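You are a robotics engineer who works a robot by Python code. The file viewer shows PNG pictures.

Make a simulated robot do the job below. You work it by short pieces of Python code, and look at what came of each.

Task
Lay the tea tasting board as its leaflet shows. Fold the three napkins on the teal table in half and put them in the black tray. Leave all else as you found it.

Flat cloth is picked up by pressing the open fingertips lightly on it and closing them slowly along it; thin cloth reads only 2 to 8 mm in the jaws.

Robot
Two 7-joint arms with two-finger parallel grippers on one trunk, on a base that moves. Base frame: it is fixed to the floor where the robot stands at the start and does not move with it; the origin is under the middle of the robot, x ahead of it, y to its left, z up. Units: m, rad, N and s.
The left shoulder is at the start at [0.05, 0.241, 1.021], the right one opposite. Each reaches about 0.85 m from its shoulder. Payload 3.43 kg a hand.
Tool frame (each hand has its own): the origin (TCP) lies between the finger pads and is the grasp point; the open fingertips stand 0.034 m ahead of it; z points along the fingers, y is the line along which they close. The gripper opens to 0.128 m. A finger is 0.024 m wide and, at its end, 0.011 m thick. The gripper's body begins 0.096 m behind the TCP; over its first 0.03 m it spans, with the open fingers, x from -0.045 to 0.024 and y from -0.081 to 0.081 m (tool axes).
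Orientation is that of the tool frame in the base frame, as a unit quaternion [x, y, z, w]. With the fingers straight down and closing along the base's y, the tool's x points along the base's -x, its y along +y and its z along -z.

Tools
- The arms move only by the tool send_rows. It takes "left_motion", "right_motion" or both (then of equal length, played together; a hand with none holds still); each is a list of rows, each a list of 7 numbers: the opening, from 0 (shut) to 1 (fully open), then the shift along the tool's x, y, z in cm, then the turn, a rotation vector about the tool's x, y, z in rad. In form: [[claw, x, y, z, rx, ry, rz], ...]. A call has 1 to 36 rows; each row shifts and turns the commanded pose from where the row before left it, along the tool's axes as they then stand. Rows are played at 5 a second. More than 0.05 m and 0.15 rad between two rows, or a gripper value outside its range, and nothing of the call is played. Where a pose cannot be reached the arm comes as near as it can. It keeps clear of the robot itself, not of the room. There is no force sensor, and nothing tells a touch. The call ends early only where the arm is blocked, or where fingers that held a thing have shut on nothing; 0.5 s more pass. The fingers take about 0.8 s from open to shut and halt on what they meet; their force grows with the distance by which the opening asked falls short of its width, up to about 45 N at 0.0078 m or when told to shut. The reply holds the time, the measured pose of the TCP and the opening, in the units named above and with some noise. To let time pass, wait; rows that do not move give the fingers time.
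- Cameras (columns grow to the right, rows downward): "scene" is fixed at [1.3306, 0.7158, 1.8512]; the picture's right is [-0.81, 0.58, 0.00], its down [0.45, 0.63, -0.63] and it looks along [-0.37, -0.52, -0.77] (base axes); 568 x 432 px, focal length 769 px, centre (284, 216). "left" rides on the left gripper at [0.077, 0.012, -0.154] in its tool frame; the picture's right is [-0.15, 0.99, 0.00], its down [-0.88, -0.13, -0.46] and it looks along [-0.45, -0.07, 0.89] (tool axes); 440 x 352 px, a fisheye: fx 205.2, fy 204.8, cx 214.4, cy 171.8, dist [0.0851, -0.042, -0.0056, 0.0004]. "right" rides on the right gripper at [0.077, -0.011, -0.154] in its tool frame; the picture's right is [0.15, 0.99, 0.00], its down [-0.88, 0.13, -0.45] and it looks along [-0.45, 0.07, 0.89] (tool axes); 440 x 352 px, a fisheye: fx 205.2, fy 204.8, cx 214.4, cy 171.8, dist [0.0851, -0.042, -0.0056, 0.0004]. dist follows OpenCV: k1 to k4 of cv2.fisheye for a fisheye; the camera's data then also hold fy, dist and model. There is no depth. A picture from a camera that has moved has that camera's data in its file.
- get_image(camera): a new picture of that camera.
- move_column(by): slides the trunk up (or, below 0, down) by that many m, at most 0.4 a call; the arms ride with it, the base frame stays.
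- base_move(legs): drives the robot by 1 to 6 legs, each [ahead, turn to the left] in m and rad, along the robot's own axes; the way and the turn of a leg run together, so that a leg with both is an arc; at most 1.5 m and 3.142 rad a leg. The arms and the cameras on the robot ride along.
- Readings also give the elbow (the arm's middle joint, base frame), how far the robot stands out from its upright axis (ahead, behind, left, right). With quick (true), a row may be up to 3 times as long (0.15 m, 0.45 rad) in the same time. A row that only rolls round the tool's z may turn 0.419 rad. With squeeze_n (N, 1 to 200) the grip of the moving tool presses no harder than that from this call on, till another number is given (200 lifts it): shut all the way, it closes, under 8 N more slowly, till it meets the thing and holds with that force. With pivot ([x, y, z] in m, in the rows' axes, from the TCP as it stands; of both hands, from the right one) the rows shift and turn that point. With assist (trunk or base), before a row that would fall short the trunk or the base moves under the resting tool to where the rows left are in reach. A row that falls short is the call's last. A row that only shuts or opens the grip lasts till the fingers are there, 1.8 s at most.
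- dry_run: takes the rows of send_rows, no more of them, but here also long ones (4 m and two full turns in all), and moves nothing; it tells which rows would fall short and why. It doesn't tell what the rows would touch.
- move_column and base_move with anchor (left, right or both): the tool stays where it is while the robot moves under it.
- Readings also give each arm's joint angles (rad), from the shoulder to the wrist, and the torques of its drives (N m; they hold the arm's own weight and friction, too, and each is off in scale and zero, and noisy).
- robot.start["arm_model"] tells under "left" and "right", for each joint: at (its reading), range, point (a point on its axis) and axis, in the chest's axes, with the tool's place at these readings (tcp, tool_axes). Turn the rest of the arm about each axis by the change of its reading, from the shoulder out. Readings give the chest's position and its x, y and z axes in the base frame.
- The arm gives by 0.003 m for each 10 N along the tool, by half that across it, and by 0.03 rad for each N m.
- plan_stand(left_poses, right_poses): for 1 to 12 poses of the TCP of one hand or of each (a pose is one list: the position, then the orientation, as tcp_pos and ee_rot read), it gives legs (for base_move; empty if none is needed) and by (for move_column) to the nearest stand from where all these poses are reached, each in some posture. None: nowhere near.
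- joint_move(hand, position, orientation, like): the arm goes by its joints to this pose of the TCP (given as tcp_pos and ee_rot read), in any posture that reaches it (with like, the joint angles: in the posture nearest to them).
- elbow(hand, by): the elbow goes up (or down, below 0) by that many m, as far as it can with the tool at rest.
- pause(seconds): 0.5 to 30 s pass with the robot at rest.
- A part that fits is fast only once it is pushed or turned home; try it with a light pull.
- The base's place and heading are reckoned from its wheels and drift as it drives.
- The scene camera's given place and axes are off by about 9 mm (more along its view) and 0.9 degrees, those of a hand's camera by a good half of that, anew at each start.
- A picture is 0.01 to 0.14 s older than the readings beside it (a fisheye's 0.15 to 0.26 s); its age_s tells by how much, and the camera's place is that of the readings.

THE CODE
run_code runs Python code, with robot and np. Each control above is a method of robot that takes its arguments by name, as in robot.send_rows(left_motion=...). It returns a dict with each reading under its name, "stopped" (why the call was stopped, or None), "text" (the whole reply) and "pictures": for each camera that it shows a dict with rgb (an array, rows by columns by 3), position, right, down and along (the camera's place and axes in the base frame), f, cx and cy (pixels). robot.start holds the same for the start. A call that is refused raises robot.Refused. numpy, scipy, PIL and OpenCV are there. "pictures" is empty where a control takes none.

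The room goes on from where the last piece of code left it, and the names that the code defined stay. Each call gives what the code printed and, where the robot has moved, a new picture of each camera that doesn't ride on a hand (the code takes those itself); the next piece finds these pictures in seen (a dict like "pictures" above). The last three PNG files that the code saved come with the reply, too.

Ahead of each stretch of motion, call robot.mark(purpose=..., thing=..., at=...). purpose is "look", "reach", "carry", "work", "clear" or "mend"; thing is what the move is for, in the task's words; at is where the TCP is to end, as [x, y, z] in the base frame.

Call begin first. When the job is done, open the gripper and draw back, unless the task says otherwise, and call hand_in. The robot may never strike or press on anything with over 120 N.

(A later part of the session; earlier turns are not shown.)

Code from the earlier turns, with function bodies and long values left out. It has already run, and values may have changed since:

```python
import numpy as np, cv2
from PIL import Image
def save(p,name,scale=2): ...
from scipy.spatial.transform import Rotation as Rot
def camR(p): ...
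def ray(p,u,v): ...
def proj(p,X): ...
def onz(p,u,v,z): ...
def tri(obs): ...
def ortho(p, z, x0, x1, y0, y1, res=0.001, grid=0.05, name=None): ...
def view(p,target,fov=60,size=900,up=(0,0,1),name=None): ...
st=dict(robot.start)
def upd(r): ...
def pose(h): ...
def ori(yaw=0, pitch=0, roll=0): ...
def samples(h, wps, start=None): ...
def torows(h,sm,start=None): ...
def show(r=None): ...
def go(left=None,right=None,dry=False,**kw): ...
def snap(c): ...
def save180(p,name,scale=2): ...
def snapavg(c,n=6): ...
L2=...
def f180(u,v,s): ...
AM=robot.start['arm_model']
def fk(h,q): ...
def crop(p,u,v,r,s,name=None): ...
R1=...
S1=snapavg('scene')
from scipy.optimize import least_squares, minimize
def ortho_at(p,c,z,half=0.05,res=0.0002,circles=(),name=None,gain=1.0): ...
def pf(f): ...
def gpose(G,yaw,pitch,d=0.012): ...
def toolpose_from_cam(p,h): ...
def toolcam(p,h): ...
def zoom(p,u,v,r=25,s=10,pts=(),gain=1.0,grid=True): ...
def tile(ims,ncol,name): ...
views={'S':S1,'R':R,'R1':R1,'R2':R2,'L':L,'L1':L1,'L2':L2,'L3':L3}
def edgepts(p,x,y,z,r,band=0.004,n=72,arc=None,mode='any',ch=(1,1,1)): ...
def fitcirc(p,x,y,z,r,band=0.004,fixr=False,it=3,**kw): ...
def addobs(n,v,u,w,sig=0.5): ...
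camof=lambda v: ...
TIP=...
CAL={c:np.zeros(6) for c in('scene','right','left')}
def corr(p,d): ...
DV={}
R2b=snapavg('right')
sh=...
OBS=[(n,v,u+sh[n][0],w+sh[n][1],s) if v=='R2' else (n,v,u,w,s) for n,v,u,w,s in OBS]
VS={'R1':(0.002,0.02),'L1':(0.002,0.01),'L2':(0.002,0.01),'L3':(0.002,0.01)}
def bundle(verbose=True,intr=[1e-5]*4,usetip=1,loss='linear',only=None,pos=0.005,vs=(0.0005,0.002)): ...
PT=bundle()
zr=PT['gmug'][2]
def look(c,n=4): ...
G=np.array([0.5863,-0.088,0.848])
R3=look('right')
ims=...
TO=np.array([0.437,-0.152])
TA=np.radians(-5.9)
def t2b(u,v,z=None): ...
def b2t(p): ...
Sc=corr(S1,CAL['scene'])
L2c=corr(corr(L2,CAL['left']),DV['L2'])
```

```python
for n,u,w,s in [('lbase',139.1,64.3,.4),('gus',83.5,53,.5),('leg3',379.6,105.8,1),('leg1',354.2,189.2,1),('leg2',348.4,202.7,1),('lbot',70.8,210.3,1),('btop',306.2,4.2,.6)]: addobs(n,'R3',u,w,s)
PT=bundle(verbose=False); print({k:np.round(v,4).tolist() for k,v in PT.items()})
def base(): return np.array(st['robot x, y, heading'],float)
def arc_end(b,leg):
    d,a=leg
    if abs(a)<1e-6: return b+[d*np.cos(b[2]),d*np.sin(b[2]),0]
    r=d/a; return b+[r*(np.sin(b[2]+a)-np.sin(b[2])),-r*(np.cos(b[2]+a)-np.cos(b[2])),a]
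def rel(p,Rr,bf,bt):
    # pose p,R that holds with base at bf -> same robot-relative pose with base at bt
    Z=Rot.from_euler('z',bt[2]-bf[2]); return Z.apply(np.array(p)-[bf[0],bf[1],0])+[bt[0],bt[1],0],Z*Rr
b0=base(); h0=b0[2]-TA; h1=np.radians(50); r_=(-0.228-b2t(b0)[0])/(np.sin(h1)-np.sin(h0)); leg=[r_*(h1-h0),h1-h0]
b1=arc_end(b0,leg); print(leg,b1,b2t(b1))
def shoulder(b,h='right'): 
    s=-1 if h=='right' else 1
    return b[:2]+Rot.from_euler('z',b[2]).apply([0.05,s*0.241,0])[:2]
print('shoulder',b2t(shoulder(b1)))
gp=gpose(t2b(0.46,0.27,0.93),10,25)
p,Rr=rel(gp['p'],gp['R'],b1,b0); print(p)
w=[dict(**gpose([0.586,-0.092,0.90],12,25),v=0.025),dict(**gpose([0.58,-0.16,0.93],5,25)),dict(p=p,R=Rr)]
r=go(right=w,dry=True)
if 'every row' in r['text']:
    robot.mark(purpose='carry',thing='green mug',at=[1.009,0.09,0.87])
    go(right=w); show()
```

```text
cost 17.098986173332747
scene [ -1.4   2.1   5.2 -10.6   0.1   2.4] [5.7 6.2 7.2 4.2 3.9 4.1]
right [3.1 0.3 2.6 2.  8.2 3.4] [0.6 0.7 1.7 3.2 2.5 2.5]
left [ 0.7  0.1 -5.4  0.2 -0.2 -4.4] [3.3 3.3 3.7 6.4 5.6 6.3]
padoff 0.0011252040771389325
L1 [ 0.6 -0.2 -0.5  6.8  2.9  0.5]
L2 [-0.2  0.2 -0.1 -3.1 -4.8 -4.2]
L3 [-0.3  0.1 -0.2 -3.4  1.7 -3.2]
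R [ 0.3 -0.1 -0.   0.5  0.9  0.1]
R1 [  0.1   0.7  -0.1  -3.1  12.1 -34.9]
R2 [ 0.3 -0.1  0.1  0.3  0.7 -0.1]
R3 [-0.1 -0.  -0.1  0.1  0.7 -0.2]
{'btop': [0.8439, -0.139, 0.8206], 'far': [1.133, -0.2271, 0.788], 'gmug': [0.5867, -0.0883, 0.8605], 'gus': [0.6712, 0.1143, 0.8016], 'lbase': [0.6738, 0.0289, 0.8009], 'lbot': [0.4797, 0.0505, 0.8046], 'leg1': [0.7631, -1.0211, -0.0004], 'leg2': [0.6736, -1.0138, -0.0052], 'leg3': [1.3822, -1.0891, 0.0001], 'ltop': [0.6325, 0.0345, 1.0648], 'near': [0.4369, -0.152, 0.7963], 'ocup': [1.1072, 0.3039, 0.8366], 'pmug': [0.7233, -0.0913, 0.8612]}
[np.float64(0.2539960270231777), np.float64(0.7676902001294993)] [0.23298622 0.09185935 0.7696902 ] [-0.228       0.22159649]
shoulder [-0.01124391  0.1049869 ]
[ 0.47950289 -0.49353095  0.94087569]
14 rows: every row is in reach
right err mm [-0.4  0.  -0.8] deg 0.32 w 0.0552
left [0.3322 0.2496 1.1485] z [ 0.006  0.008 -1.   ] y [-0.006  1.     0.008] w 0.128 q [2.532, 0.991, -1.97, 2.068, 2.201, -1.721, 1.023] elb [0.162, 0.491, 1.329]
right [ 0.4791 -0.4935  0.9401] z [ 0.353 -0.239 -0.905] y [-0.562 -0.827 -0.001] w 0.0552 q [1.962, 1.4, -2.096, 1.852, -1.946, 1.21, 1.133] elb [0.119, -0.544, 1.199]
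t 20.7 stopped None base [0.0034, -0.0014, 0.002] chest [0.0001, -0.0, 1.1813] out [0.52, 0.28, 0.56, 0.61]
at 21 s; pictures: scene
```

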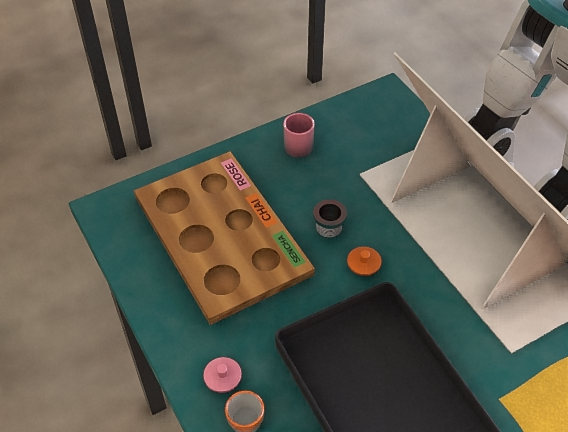

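```python
upd(robot.move_column(by=0.04))
r=upd(robot.base_move(legs=[[float(leg[0]),float(leg[1])]])); print(r['text'][-300:]); show()
R4=look('right'); save(R4,'a.png',3); S2=corr(snapavg('scene'),CAL['scene']); print(b2t(base()))
```

```text
2, 0.16]
right_elbow: [0.697, -0.208, 1.242]
trunk travel left (down, up): [-0.392, 0.009]
robot x, y, heading: [0.2324, 0.0906, 0.774]
stands out: [0.52, 0.28, 0.56, 0.61]
chest position: [0.2308, 0.0943, 1.2204]
chest axes: [[0.7116, 0.7026, 0.0001], [-0.7026, 0.7116, 0.0001], [0.0, -0.0001, 1.0]]
left [0.2919 0.5056 1.1889] z [-0.001  0.002 -1.   ] y [-0.706  0.708  0.002] w 0.128 q [2.536, 0.993, -1.974, 2.061, 2.206, -1.723, 1.016] elb [0.001, 0.557, 1.368]
right [0.9186 0.08   0.9804] z [ 0.416  0.078 -0.906] y [ 0.184 -0.983 -0.   ] w 0.0552 q [2.025, 1.391, -2.164, 1.85, -1.936, 1.201, 1.134] elb [0.697, -0.208, 1.242]
t 24.7 stopped None base [0.2324, 0.0906, 0.774] chest [0.2308, 0.0943, 1.2204] out [0.52, 0.28, 0.56, 0.61]
[-0.22836447  0.2203933 ]
at 25 s; pictures: scene, a.png
```

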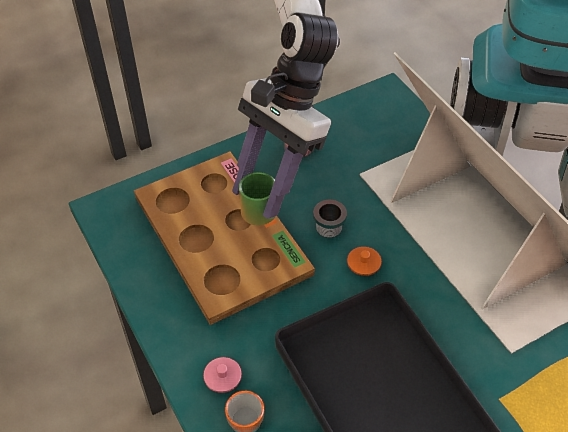

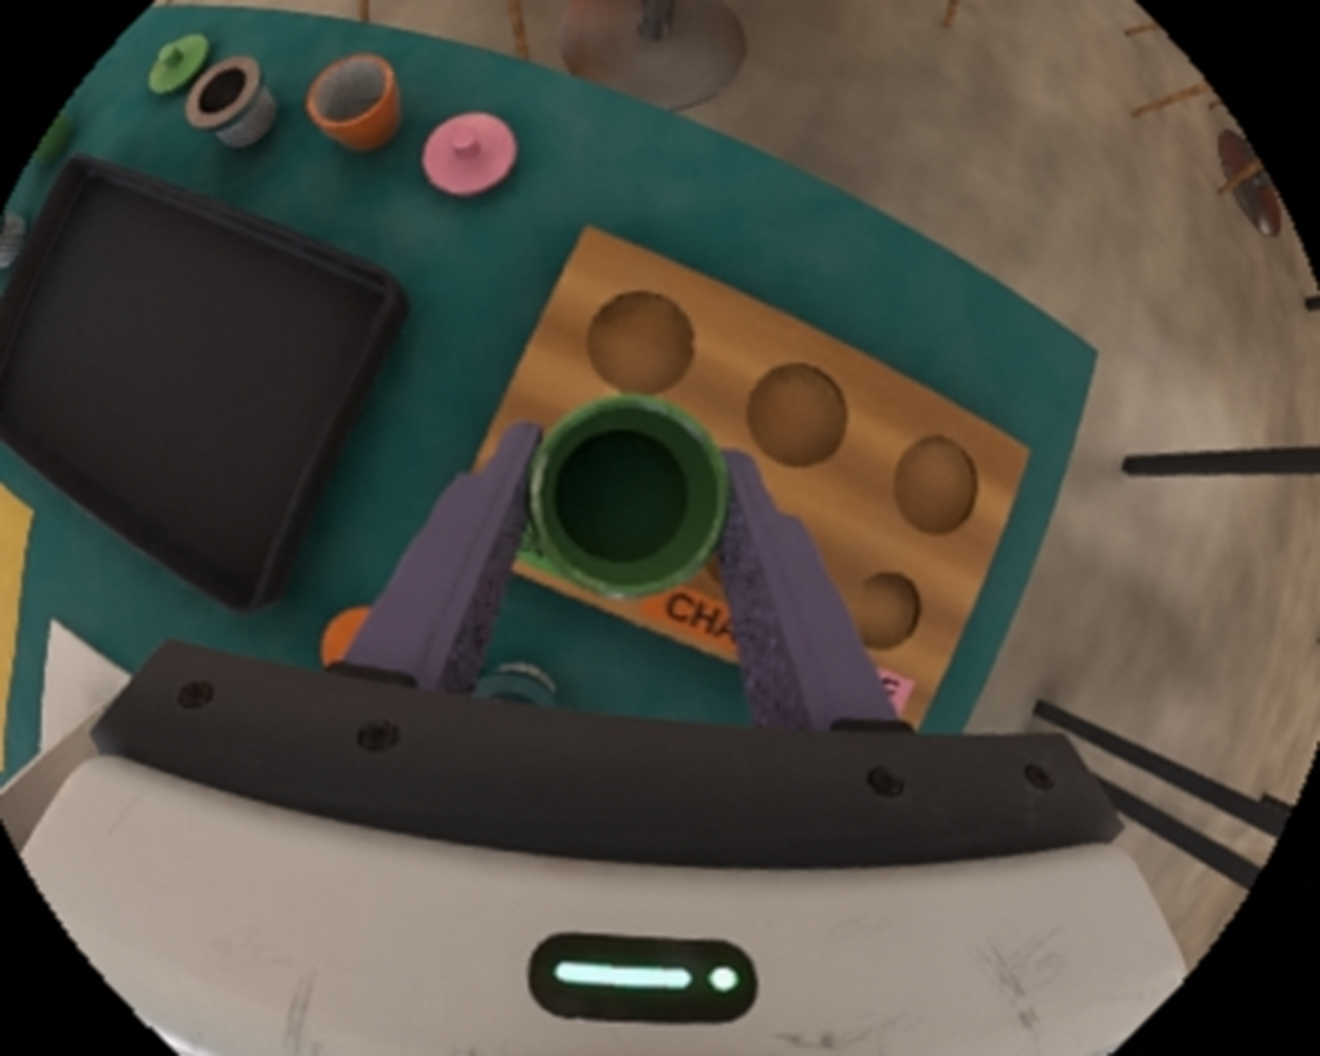

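```python
ZB=0.8206
H0={'Rp':[0.9889,-0.0997],'Ro':[0.9988,-0.0049],'Rg':[1.0087,0.0899],'Fp':[0.9091,-0.0914],'Fo':[0.9191,0.0033],'Fg':[0.929,0.0981]}
H={};ims=[]
for n,uv in [('Rg',(641,343)),('Ro',(797,415)),('Rp',(936,484)),('Fp',(885,610))]:
    c=onz(R4,uv[0]/3,uv[1]/3,ZB); f=fitcirc(R4,c[0],c[1],ZB,0.0295 if n[0]=='R' else 0.0235,mode='up',band=0.003); print(n,np.round((f['c'][:2]-H0[n])*1000,1),end=' '); pf(f); H[n]=f['c']
    ims.append(ortho_at(R4,c,ZB,half=0.04,circles=[(*f['c'],f['r'])]))
tile(ims,4,'a.png')
print(np.linalg.norm(H['Rg']-H['Ro']),np.linalg.norm(H['Rp']-H['Ro']))
pT,RT=R3['tcp']; mugT=RT.inv().apply(np.array([0.5868,-0.0882,0.861])-pT); axT=RT.inv().apply([0,0,1]); print(mugT,axT)
pT,RT=R4['tcp']; c=pT+RT.apply(mugT); print(c,RT.apply(axT)); pf(fitcirc(R4,*c,0.0245,band=0.003,mode='up'))
pf(fitcirc(R4,*c[:2],c[2]-0.057,0.0245,band=0.003,mode='up'))
f=fitcirc(R3,0.5868,-0.0882,0.861-0.057,0.0245,band=0.003,mode='up'); pf(f)
pf(fitcirc(S2,*c,0.0245,band=0.003,mode='up'))
Image.fromarray(zoom(S2,260,200,r=60,s=8,pts=[proj(S2,c),proj(S2,c-[0,0,0.062])])).save('b.png')
```

```text
Rg [-0.6  3.8] [1.0081 0.0937 0.8206] r 0.0294 med 0.18mm n 72
Ro [0.  3.5] [ 0.9988 -0.0014  0.8206] r 0.0295 med 0.14mm n 72
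Rp [0.4 3.1] [ 0.9893 -0.0966  0.8206] r 0.0294 med 0.20mm n 72
Fp [0.2 2.7] [ 0.9093 -0.0887  0.8206] r 0.0233 med 0.19mm n 57
0.09555411324123522 0.0956288938091485
[0.00578483 0.00020964 0.00104966] [ 0.42352067  0.00414288 -0.90587697]
[0.92442687 0.08113822 0.98179856] [ 0.00057378 -0.00212962  0.99999757]
[0.9245 0.0811 0.9818] r 0.0246 med 0.09mm n 72
[0.9245 0.0813 0.9248] r 0.0245 med 0.10mm n 72
[ 0.5868 -0.0881  0.804 ] r 0.0244 med 0.11mm n 72
[0.9258 0.0779 0.9818] r 0.0245 med 0.27mm n 59
at 25 s; pictures: a.png, b.png
```

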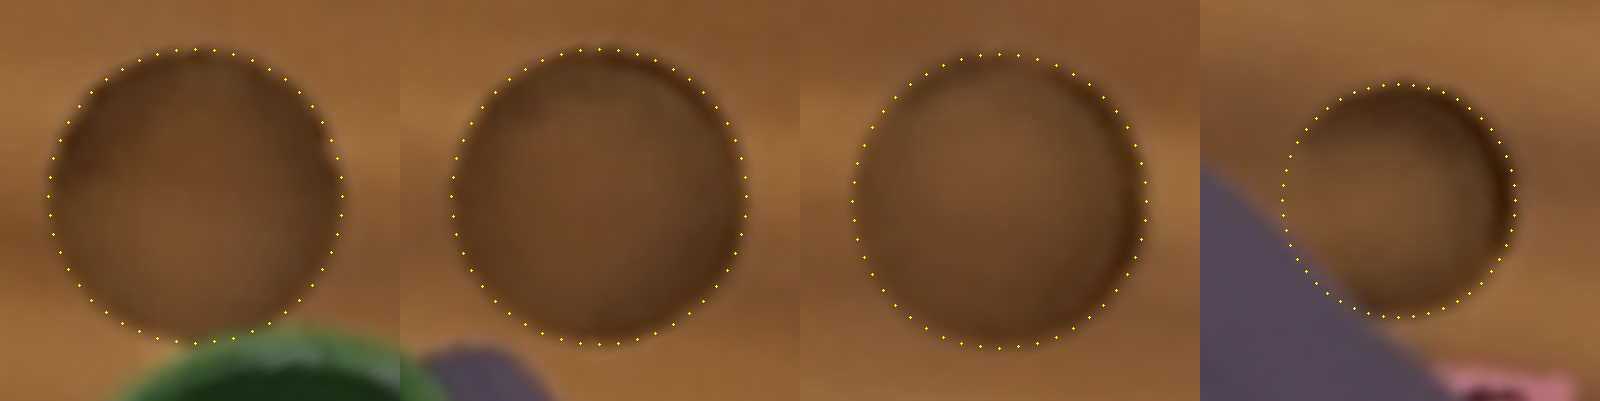

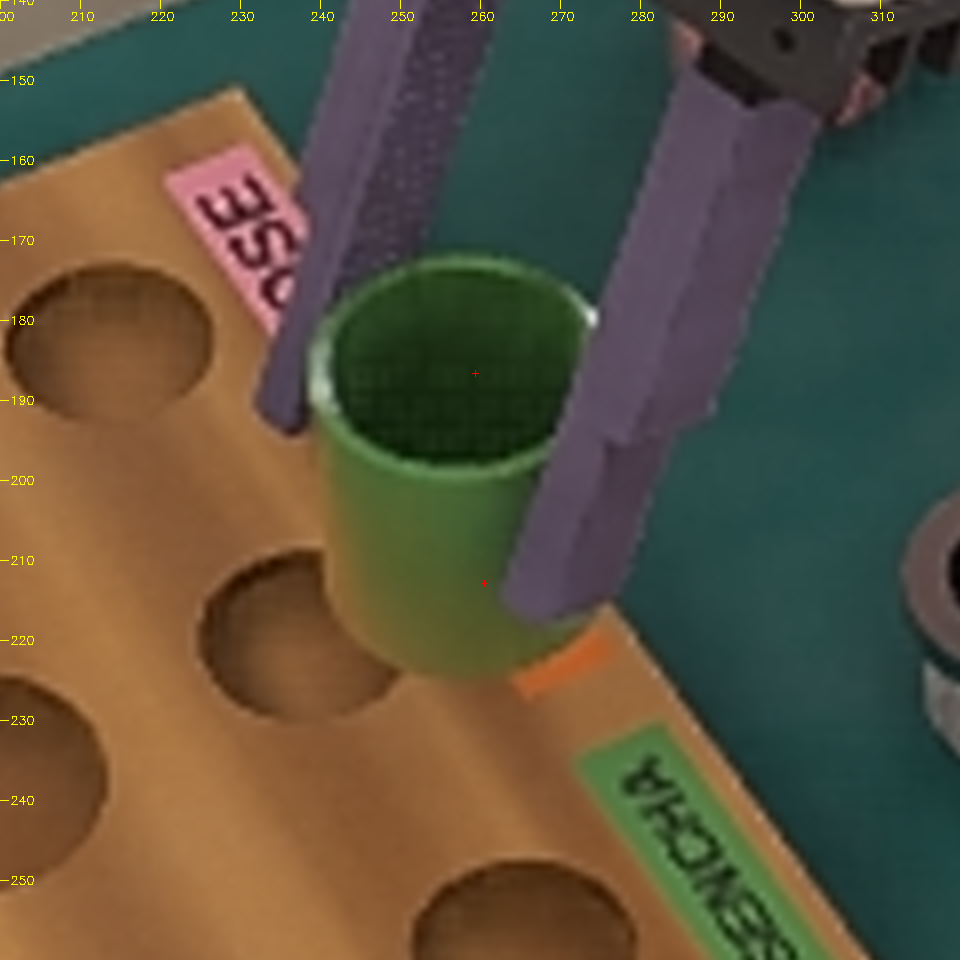

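```python
def hold(c,p=None,ax=(0,0,1)):
    global objT,objA
    pT,RT=pose('right') if p is None else p['tcp']; objT=RT.inv().apply(np.array(c)-pT); objA=RT.inv().apply(ax)
def objpose(c,yaw):
    pitch=np.degrees(np.arctan2(objA[0],-objA[2])); Rr=ori(yaw,pitch,180)
    a=Rr.apply(objA); Rr=Rot.from_rotvec(np.cross(a,[0,0,1]))*Rr
    return dict(p=np.array(c,float)-Rr.apply(objT),R=Rr)
def objnow():
    pT,RT=pose('right'); return pT+RT.apply(objT),RT.apply(objA)
objT,objA=mugT,axT
HM=0.061
t=H['Rg']
w=[dict(**objpose([t[0]-0.012,t[1]-0.002,ZB+HM+0.035],10)),dict(**objpose([t[0],t[1],ZB+HM+0.008],10),v=0.015)]
r=go(right=w,dry=True)
if 'every row' in r['text']:
    go(right=w); R5=look('right'); show(); S3=corr(snapavg('scene'),CAL['scene']); save(R5,'a.png',2)
    print(objnow())
    for z in(ZB,ZB+0.002):
      for n in('Ro','Rp','Fp'):
        f=fitcirc(R5,*H[n][:2],z,0.0295 if n[0]=='R' else 0.0235,mode='up',band=0.003); print(n,np.round((f['c']-H[n])*1000,1),end=' '); pf(f)
    c,a=objnow(); pf(fitcirc(S3,*c,0.0245,band=0.003,mode='up'))
    Image.fromarray(zoom(S3,222,260,r=50,s=9,gain=1.2)).save('b.png')
```

```text
5 rows: every row is in reach
right err mm [ 0.4  0.2 -0.1] deg 0.19 w 0.0552
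left [0.2921 0.5057 1.1888] z [-0.001  0.002 -1.   ] y [-0.706  0.708  0.002] w 0.128 q [2.536, 0.991, -1.972, 2.059, 2.208, -1.723, 1.016] elb [0.001, 0.557, 1.368]
right [1.0029 0.0929 0.8881] z [ 0.419  0.069 -0.905] y [ 0.176 -0.984  0.007] w 0.0552 q [1.693, 1.141, -2.145, 1.374, -1.833, 0.857, 1.014] elb [0.732, -0.136, 1.227]
t 27.2 stopped None base [0.2325, 0.0907, 0.774] chest [0.231, 0.0945, 1.2202] out [0.59, 0.28, 0.56, 0.59]
(array([1.0085292 , 0.09370443, 0.88960832]), array([-0.00179635,  0.00223166,  0.9999959 ]))
Ro [-0.4 -1.1  0. ] [ 0.9984 -0.0025  0.8206] r 0.0292 med 0.34mm n 51
Rp [-0.8 -1.1  0. ] [ 0.9885 -0.0977  0.8206] r 0.0295 med 0.12mm n 72
Fp [-2.3 -1.5  0. ] [ 0.907  -0.0902  0.8206] r 0.0251 med 0.67mm n 40
Ro [-0.4 -0.2  2. ] [ 0.9985 -0.0017  0.8226] r 0.0289 med 0.32mm n 52
Rp [-0.7  0.5  2. ] [ 0.9886 -0.096   0.8226] r 0.0293 med 0.12mm n 72
Fp [-1.8 -1.1  2. ] [ 0.9075 -0.0898  0.8226] r 0.0242 med 0.83mm n 42
[1.0101 0.0906 0.8896] r 0.0247 med 0.36mm n 61
at 27 s; pictures: scene, a.png, b.png
```

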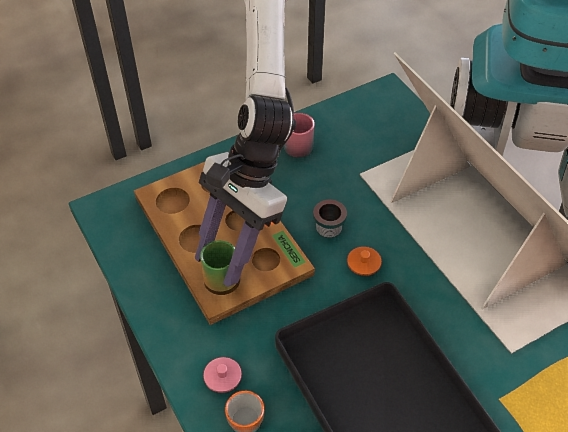

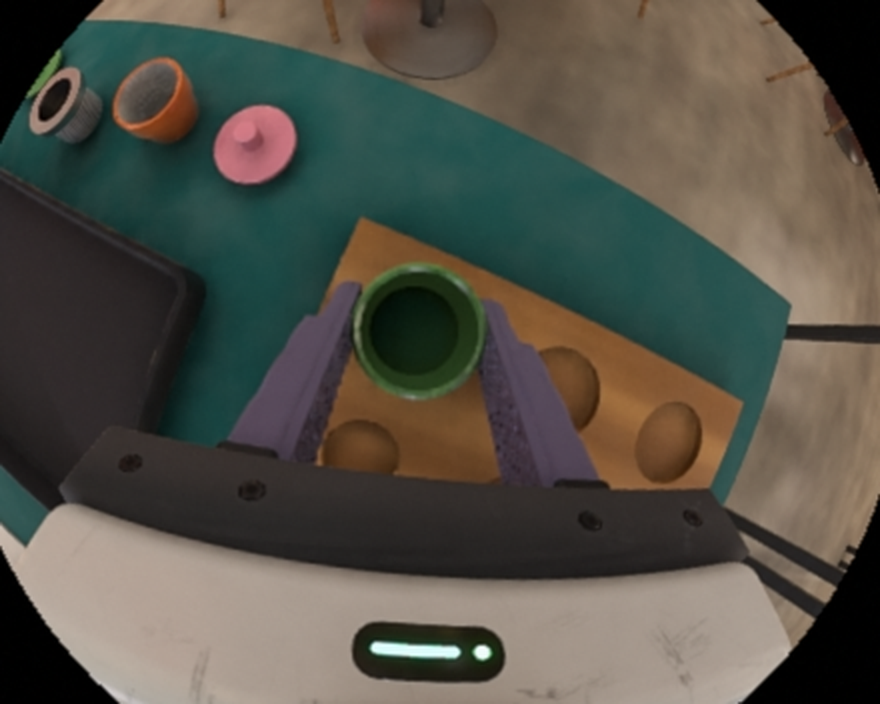

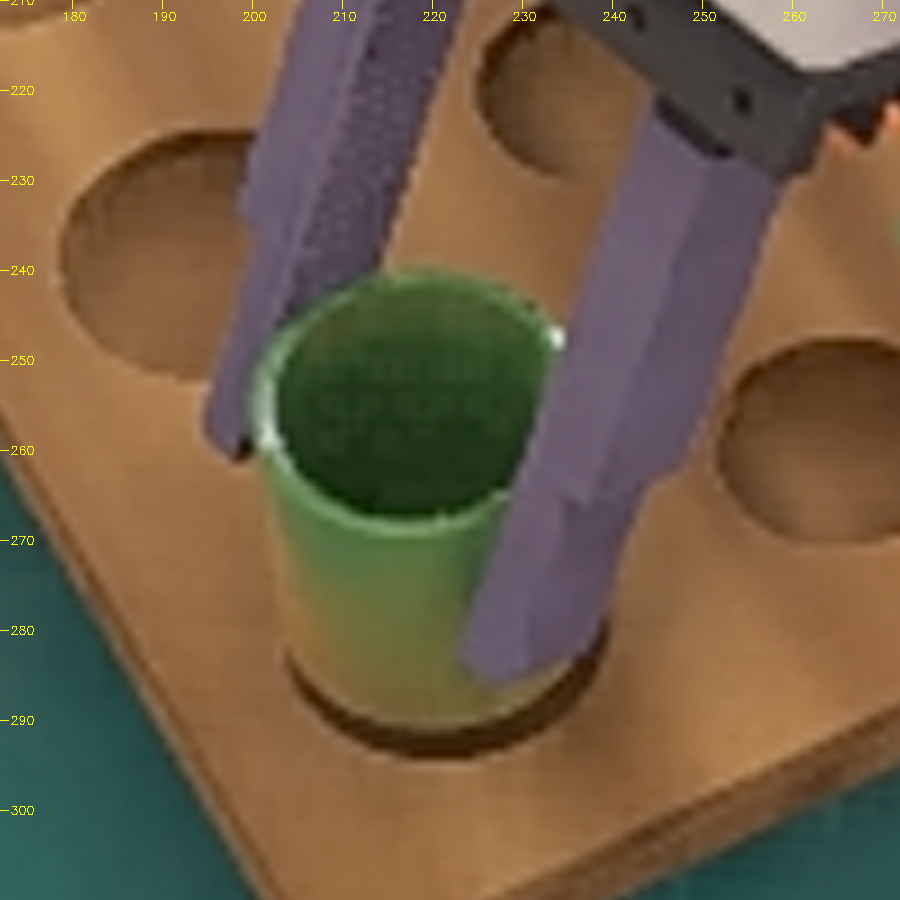

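```python
def fitfree(p,c,r,**kw):
    # circle of known radius: centre and height from its apparent size
    f=fitcirc(p,*c,r,**kw); o=p['position']; return o+(f['c']-o)*r/f['r'],f
t=np.array([1.0075,0.0933])
tq0=np.array(st['right_joint torques'])
go(right=[dict(**objpose([*t,ZB+HM+0.003],10),v=0.005),dict(**objpose([*t,ZB+HM-0.008],10),v=0.004)])
R6=look('right'); S4=corr(snapavg('scene'),CAL['scene']); print(objnow(),tq0,st['right_joint torques'])
c,a=objnow(); print(fitfree(R6,c,0.02457,band=0.003,mode='up')[0]); pf(fitcirc(S4,*c,0.0245,band=0.003,mode='up'))
Image.fromarray(zoom(S4,222,260,r=50,s=9,gain=1.2)).save('b.png')
```

```text
right err mm [-0.4 -0.1  1.4] deg 0.21 w 0.0552
(array([1.0071278 , 0.09319189, 0.87502014]), array([-0.00353313, -0.00031661,  0.99999371])) [17.04  0.12  5.15 -2.48 -0.22 -0.49  0.14] [14.52, -0.27, 4.16, -1.25, 0.07, -0.33, 0.18]
[1.00718759 0.09319071 0.87466606]
[1.009 0.09  0.875] r 0.0246 med 0.30mm n 61
at 29 s; pictures: scene, b.png
```

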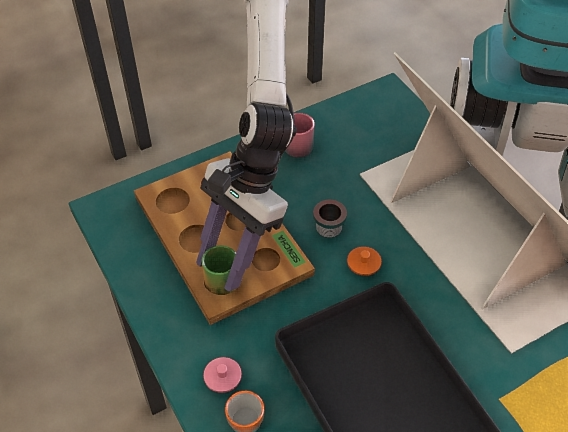

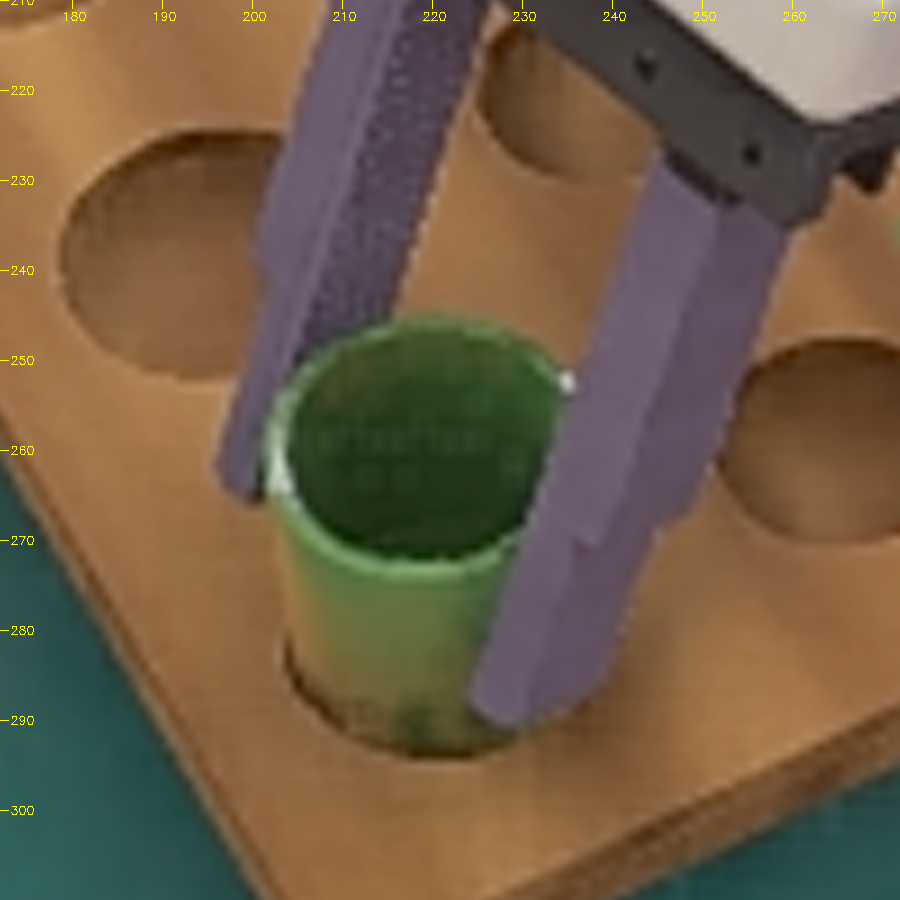

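```python
robot.mark(purpose='clear',thing='green mug',at=[0.99,0.09,0.94])
go(right=[dict(g=0.60)])
R7=look('right'); c7,f=fitfree(R7,objnow()[0],0.02457,band=0.003,mode='up'); print('green mug rim',c7)
p,Rr=pose('right')
w=[dict(p=p+[-0.008,0,0.055],R=Rr,v=0.03),dict(**gpose([0.86,-0.02,0.945],0,18),g=0.68),dict(**gpose([0.72,-0.0885,0.915],-5,12),g=0.68,v=0.035)]
r=go(right=w,dry=True)
if 'every row' in r['text']:
    robot.mark(purpose='reach',thing='pink mug',at=[0.7235,-0.0885,0.86])
    go(right=w); R8=look('right'); show(); save(R8,'a.png',2)
    c8,f=fitfree(R8,[0.7235,-0.0885,0.861],0.02457,band=0.003,mode='up'); pf(f); print(c8)
```

```text
right err mm [-0.5  0.  -1.4] deg 0.39 w 0.0772
green mug rim [1.00711248 0.09315122 0.87489571]
12 rows: every row is in reach
right err mm [-0.1 -0.   0.8] deg 0.18 w 0.088
left [0.292  0.5057 1.1887] z [-0.001  0.002 -1.   ] y [-0.706  0.708  0.002] w 0.128 q [2.534, 0.993, -1.974, 2.061, 2.206, -1.721, 1.016] elb [0.001, 0.557, 1.368]
right [ 0.7179 -0.088   0.9276] z [ 0.204 -0.017 -0.979] y [-0.084 -0.996 -0.001] w 0.088 q [1.876, 2.194, -2.028, 2.447, -2.032, 1.494, 1.162] elb [0.509, -0.338, 1.162]
t 33.6 stopped None base [0.2325, 0.0907, 0.774] chest [0.231, 0.0945, 1.2208] out [0.38, 0.28, 0.56, 0.57]
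[ 0.7237 -0.0885  0.861 ] r 0.0245 med 0.19mm n 68
[ 0.72351716 -0.08847862  0.86013648]
at 34 s; pictures: scene, a.png
```

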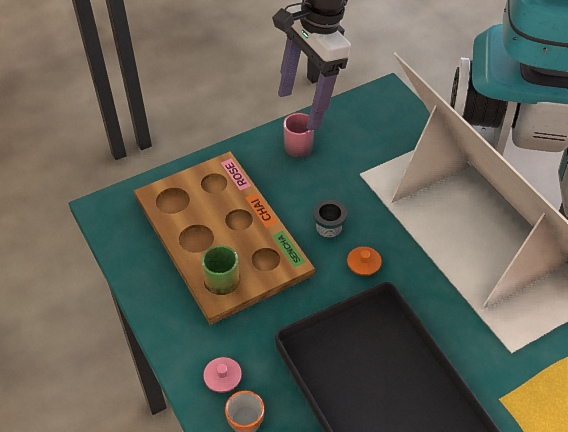

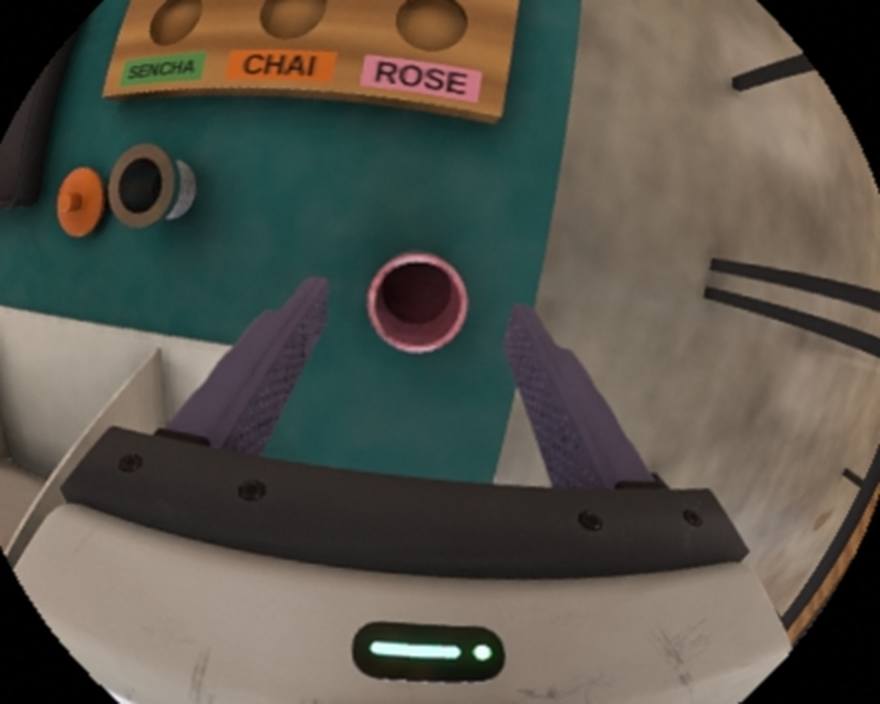

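```python
ZB=0.822; ZM=0.875
G=np.array([0.7236,-0.0885,0.850])
go(right=[dict(**gpose(G+[0,0,0.025],-5,12),v=0.025),dict(**gpose(G,-5,12),v=0.015)])
go(right=[dict(g=0.0)],squeeze_n=20)
R9=look('right'); c9,f=fitfree(R9,[*G[:2],0.861],0.02457,band=0.003,mode='up'); pf(f); print(c9)
hold(f['c'],R9)
t=np.array([0.9888,-0.0962])
w=[dict(**objpose([G[0]+0.003,G[1],0.90],-5),v=0.02),dict(**objpose([0.78,-0.09,0.922],-5)),dict(**objpose([t[0]-0.02,t[1],0.918],-5)),dict(**objpose([*t,ZM+0.017],-5),v=0.015)]
r=go(right=w,dry=True)
if 'every row' in r['text'] and 0.05<st['right_grip_width']<0.058:
    robot.mark(purpose='carry',thing='pink mug',at=[*t,0.875])
    go(right=w); R10=look('right'); show(); S5=corr(snapavg('scene'),CAL['scene']); save(R10,'a.png',2)
    c,a=objnow(); print(c,a,fitfree(R10,c,0.02457,band=0.003,mode='up')[0])
    pf(fitcirc(R10,*H['Ro'][:2],ZB,0.0293,mode='up',band=0.003)); pf(fitcirc(R10,1.0071,0.0932,ZM,0.0245,mode='up',band=0.003))
    pf(fitcirc(S5,*c,0.0245,band=0.004,mode='up'));
    for n in H0: f=fitcirc(corr(S1,CAL['scene']),*H0[n],ZB,0.0293 if n[0]=='R' else 0.0233); print(n,end=''); pf(f)
    pf(fitcirc(S5,1.009,0.09,ZM,0.0245,band=0.003,mode='up'))
    Image.fromarray(zoom(S5,172,185,r=50,s=9,gain=1.2)).save('b.png')
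```

```text
right err mm [-0.  -0.7 -0. ] deg 0.24 w 0.088
right err mm [-0.1  0.1  0.1] deg 0.16 w 0.0553
[ 0.723  -0.0891  0.861 ] r 0.0246 med 0.11mm n 59
[ 0.72304169 -0.08906485  0.8611031 ]
12 rows: every row is in reach
right err mm [0.7 0.3 0.8] deg 0.51 w 0.0552
left [0.2921 0.5057 1.1888] z [-0.001  0.002 -1.   ] y [-0.706  0.708  0.002] w 0.128 q [2.536, 0.991, -1.972, 2.061, 2.206, -1.723, 1.016] elb [0.001, 0.557, 1.368]
right [ 0.9872 -0.0959  0.8939] z [ 0.208 -0.024 -0.978] y [-0.093 -0.996  0.004] w 0.0552 q [1.796, 1.468, -2.152, 1.279, -1.59, 1.075, 0.716] elb [0.687, -0.225, 1.22]
t 40.8 stopped None base [0.2325, 0.0907, 0.774] chest [0.231, 0.0945, 1.2203] out [0.46, 0.28, 0.56, 0.71]
[ 0.98921693 -0.0960853   0.89310893] [-0.00393007  0.00553977  0.99997693] [ 0.98934638 -0.09620238  0.89282564]
[ 0.9982 -0.0007  0.822 ] r 0.0293 med 0.12mm n 72
[1.007  0.0956 0.875 ] r 0.0244 med 0.10mm n 70
[ 0.9905 -0.1001  0.8931] r 0.0246 med 0.31mm n 51
Rp[ 0.9898 -0.0987  0.822 ] r 0.0293 med 0.17mm n 71
Ro[ 0.9997 -0.004   0.822 ] r 0.0293 med 0.13mm n 72
Rg[1.0096 0.0908 0.822 ] r 0.0293 med 0.21mm n 72
Fp[ 0.91   -0.0904  0.822 ] r 0.0234 med 0.15mm n 70
Fo[0.92   0.0043 0.822 ] r 0.0234 med 0.22mm n 72
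Fg[0.9299 0.099  0.822 ] r 0.0233 med 0.19mm n 72
[1.0092 0.09   0.875 ] r 0.0245 med 0.19mm n 70
at 41 s; pictures: scene, a.png, b.png
```

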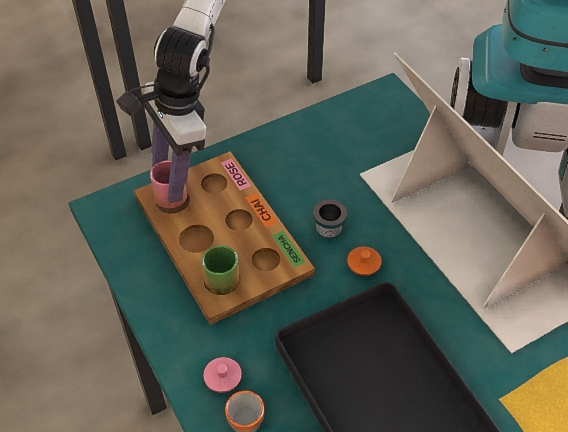

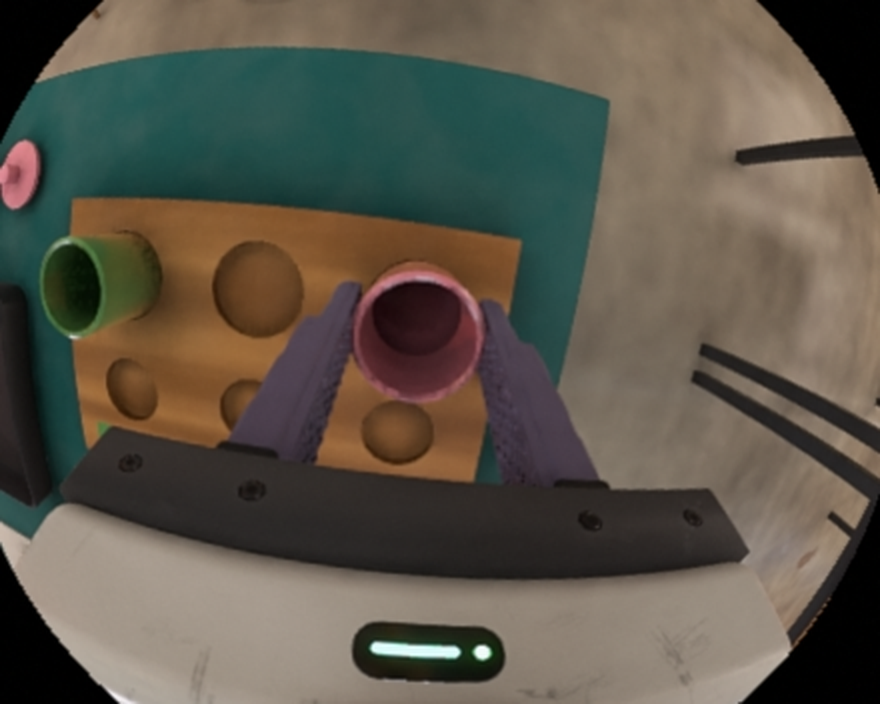

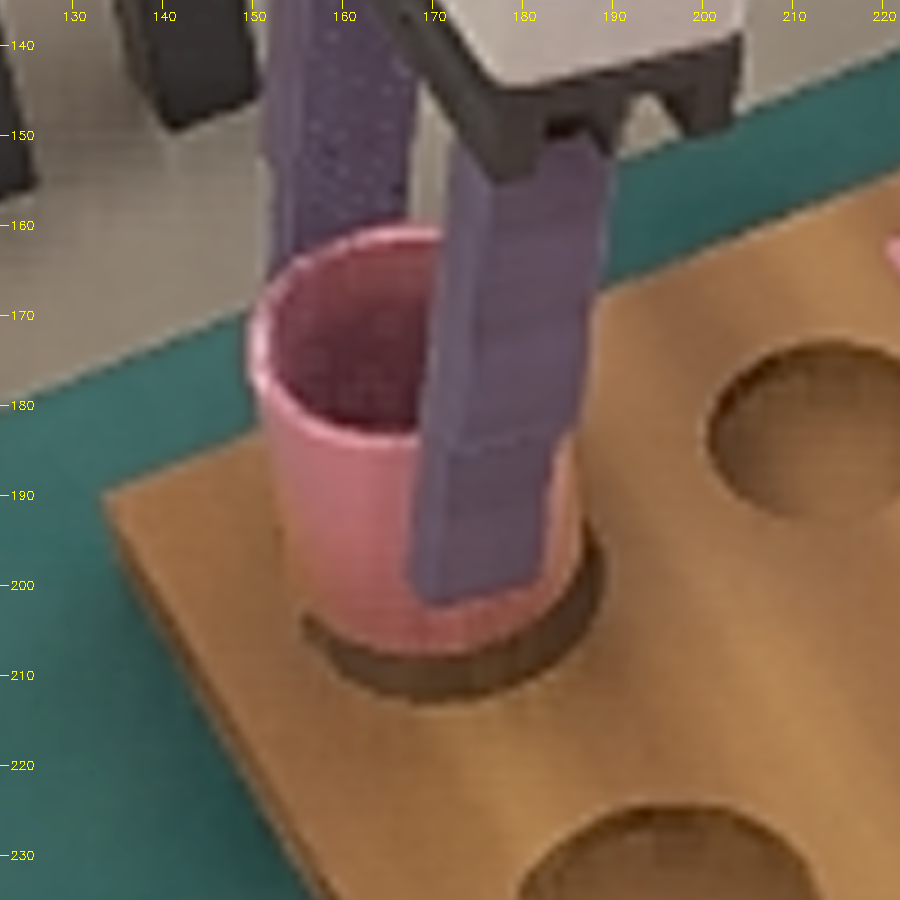

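```python
t=np.array([0.9883,-0.0953])
go(right=[dict(**objpose([*t,ZM+0.011],-5),v=0.005),dict(**objpose([*t,ZM],-5),v=0.004)])
R11=look('right'); c,a=objnow(); c2=fitfree(R11,c,0.02457,band=0.003,mode='up')[0]; print(c,a,c2)
if abs(c2[2]-ZM)<0.002:
    robot.mark(purpose='clear',thing='pink mug',at=[0.97,-0.09,1.0])
    go(right=[dict(g=0.60)])
    R12=look('right'); print(fitfree(R12,c,0.02457,band=0.003,mode='up')[0])
show()
```

```text
right err mm [-0.2 -0.3 -0. ] deg 0.2 w 0.0552
[ 0.98801369 -0.0955636   0.874996  ] [0.00199515 0.00012193 0.999998  ] [ 0.98797637 -0.09554168  0.87476156]
right err mm [0. 0. 0.] deg 0.0 w 0.0772
[ 0.98796179 -0.09551167  0.87463943]
left [0.292  0.5057 1.1888] z [-0.001  0.002 -1.   ] y [-0.706  0.708  0.002] w 0.128 q [2.536, 0.991, -1.972, 2.061, 2.206, -1.723, 1.016] elb [0.001, 0.557, 1.368]
right [ 0.986  -0.0955  0.8758] z [ 0.202 -0.017 -0.979] y [-0.084 -0.996 -0.001] w 0.0772 q [1.745, 1.447, -2.166, 1.255, -1.553, 1.018, 0.7] elb [0.691, -0.22, 1.219]
t 43.8 stopped None base [0.2325, 0.0907, 0.774] chest [0.2309, 0.0945, 1.2203] out [0.46, 0.28, 0.56, 0.71]
at 44 s; pictures: scene
```

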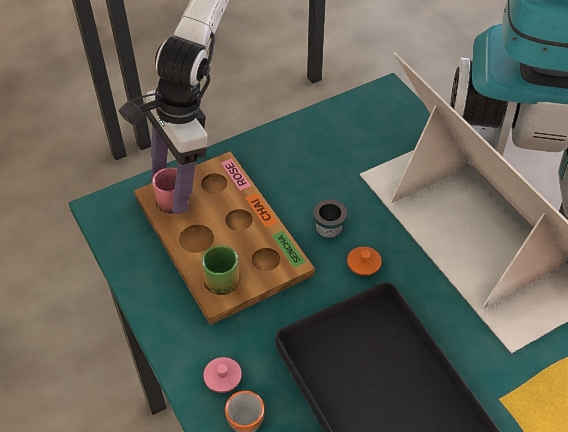

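```python
b=base(); Zb=Rot.from_euler('z',b[2])
for uv in[(455,95),(459,92)]:
  o,d=ray(S5,*uv); o=Zb.inv().apply(o-[b[0],b[1],0]); d=Zb.inv().apply(d)
  print([np.round(o+d*(x-o[0])/d[0],3).tolist() for x in(0.04,0,-0.04,-0.08)])
Image.fromarray(zoom(S5,498,80,r=70,s=7,gain=1.2)).save('a.png')
def chestT(b=None,z=None):
    if b is None: return np.array(st['chest position'],float),np.array(st['chest axes'],float).T
    return np.array([b[0],b[1],z]),Rot.from_euler('z',b[2]).as_matrix()
def iksim(h,sm,q=None,ch=None):
    c,C=chestT() if ch is None else ch; q=np.array(st[h+'_joint angles'] if q is None else q,float); out=[]; lim=np.array(AM[h]['range'])
    for P,Q,g in sm:
        Pt=C.T@(P-c); Qt=C.T@Q.as_matrix()
        for it in range(40):
            p,Rm,pts,ax=fk(h,q); e=np.r_[Pt-p,Rot.from_matrix(Qt@Rm.T).as_rotvec()]
            if np.linalg.norm(e)<1e-4: break
            J=np.vstack([np.cross(ax,p-pts).T,ax.T]); dq=J.T@np.linalg.solve(J@J.T+1e-5*np.eye(6),e)
            q=np.clip(q+dq*min(1,0.03/np.abs(dq).max()),lim[:,0],lim[:,1])
        out.append((q.copy(),np.linalg.norm(e)))
    return out
LEAF=np.array([t2b(0.022+s*0.153,v,0.80+s*0.265) for s in np.linspace(0,1,16) for v in np.linspace(0.205,0.632,44)]+[t2b(0.022+s*0.153+k*(0.225-0.022-s*0.153),v,0.80+s*0.265*(1-k)) for s in(0.7,) for k in np.linspace(0,1,12) for v in(0.29,0.545)])
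def clear(h,q,ch=None):
    c,C=chestT() if ch is None else ch; p,Rm,pts,ax=fk(h,q); W=lambda x:C@x+c
    def seg(a,b_):
        t=np.clip((LEAF-a)@(b_-a)/np.dot(b_-a,b_-a),0,1); return np.linalg.norm(LEAF-a-t[:,None]*(b_-a),axis=1).min()
    Lt=(LEAF-W(p))@(C@Rm)
    def box(lo,hi): return np.linalg.norm(np.maximum(np.maximum(np.array(lo)-Lt,Lt-np.array(hi)),0),axis=1).min()
    return dict(up=seg(W(pts[1]),W(pts[3]))-0.05,fore=seg(W(pts[3]),W(pts[5]))-0.04,wrist=seg(W(pts[5]),W(p-Rm[:,2]*0.13))-0.045,
        hand=min(box([-0.045,-0.085,-0.15],[0.03,0.085,-0.09]),box([-0.012,-0.08,-0.1],[0.012,0.08,0.034]),box([0,-0.035,-0.19],[0.1,0.035,-0.13]))),W(pts[3]),W(pts[5])
def check(h,w,q=None,ch=None,start=None,every=False):
    sm=w if isinstance(w[0],tuple) else samples(h,w,start); qs=iksim(h,sm,q,ch); cl=[clear(h,a,ch) for a,e in qs]
    if every:
        for (a,e),(d,el,wr) in zip(qs,cl): print(np.round(a,2),'%.4f'%e,{k:round(v,3) for k,v in d.items()},np.round(b2t(el),2),round(el[2],3))
    print('rows',len(sm),'maxerr %.4f'%max(e for a,e in qs),'min clear',{k:round(float(min(c[0][k] for c in cl)),3) for k in cl[0][0]},'end q',np.round(qs[-1][0],2),'elbow',np.round(cl[-1][1],3),'min j4 %.2f'%min(a[3] for a,e in qs))
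    return qs[-1][0],sm[-1]
# test the model on the last two long moves
q7=[1.67,1.141,-2.145,1.36,-1.833,0.83,1.014]
q,e=check('right',[dict(p=R7['tcp'][0]+[-0.008,0,0.055]),gpose([0.86,-0.02,0.945],0,18),gpose([0.72,-0.0885,0.915],-5,12)],q=q7,start=R7['tcp'])
print('true [1.876, 2.194, -2.028, 2.447, -2.032, 1.494, 1.162] [0.509, -0.338, 1.162]')
q,e=check('right',[gpose(G,-5,12),objpose([G[0]+0.003,G[1],0.90],-5),objpose([0.78,-0.09,0.922],-5),objpose([*t,ZM+0.017],-5)],q=[1.876, 2.194, -2.028, 2.447, -2.032, 1.494, 1.162],start=R8['tcp'])
print('true [1.796, 1.468, -2.152, 1.279, -1.59, 1.075, 0.716] [0.687, -0.225, 1.22]')
```

```text
[[0.04, -0.189, 0.81], [0.0, -0.185, 0.775], [-0.04, -0.181, 0.74], [-0.08, -0.176, 0.705]]
[[0.04, -0.183, 0.819], [0.0, -0.178, 0.784], [-0.04, -0.174, 0.749], [-0.08, -0.169, 0.715]]
rows 11 maxerr 0.0001 min clear {'up': 0.16, 'fore': 0.114, 'wrist': 0.086, 'hand': 0.036} end q [ 1.86  2.19 -2.02  2.45 -2.03  1.48  1.17] elbow [ 0.509 -0.339  1.165] min j4 1.42
true [1.876, 2.194, -2.028, 2.447, -2.032, 1.494, 1.162] [0.509, -0.338, 1.162]
rows 11 maxerr 0.0001 min clear {'up': 0.186, 'fore': 0.088, 'wrist': 0.082, 'hand': 0.046} end q [ 1.9   1.46 -2.28  1.28 -1.56  1.06  0.7 ] elbow [ 0.688 -0.224  1.224] min j4 1.28
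true [1.796, 1.468, -2.152, 1.279, -1.59, 1.075, 0.716] [0.687, -0.225, 1.22]
at 44 s; pictures: a.png
```

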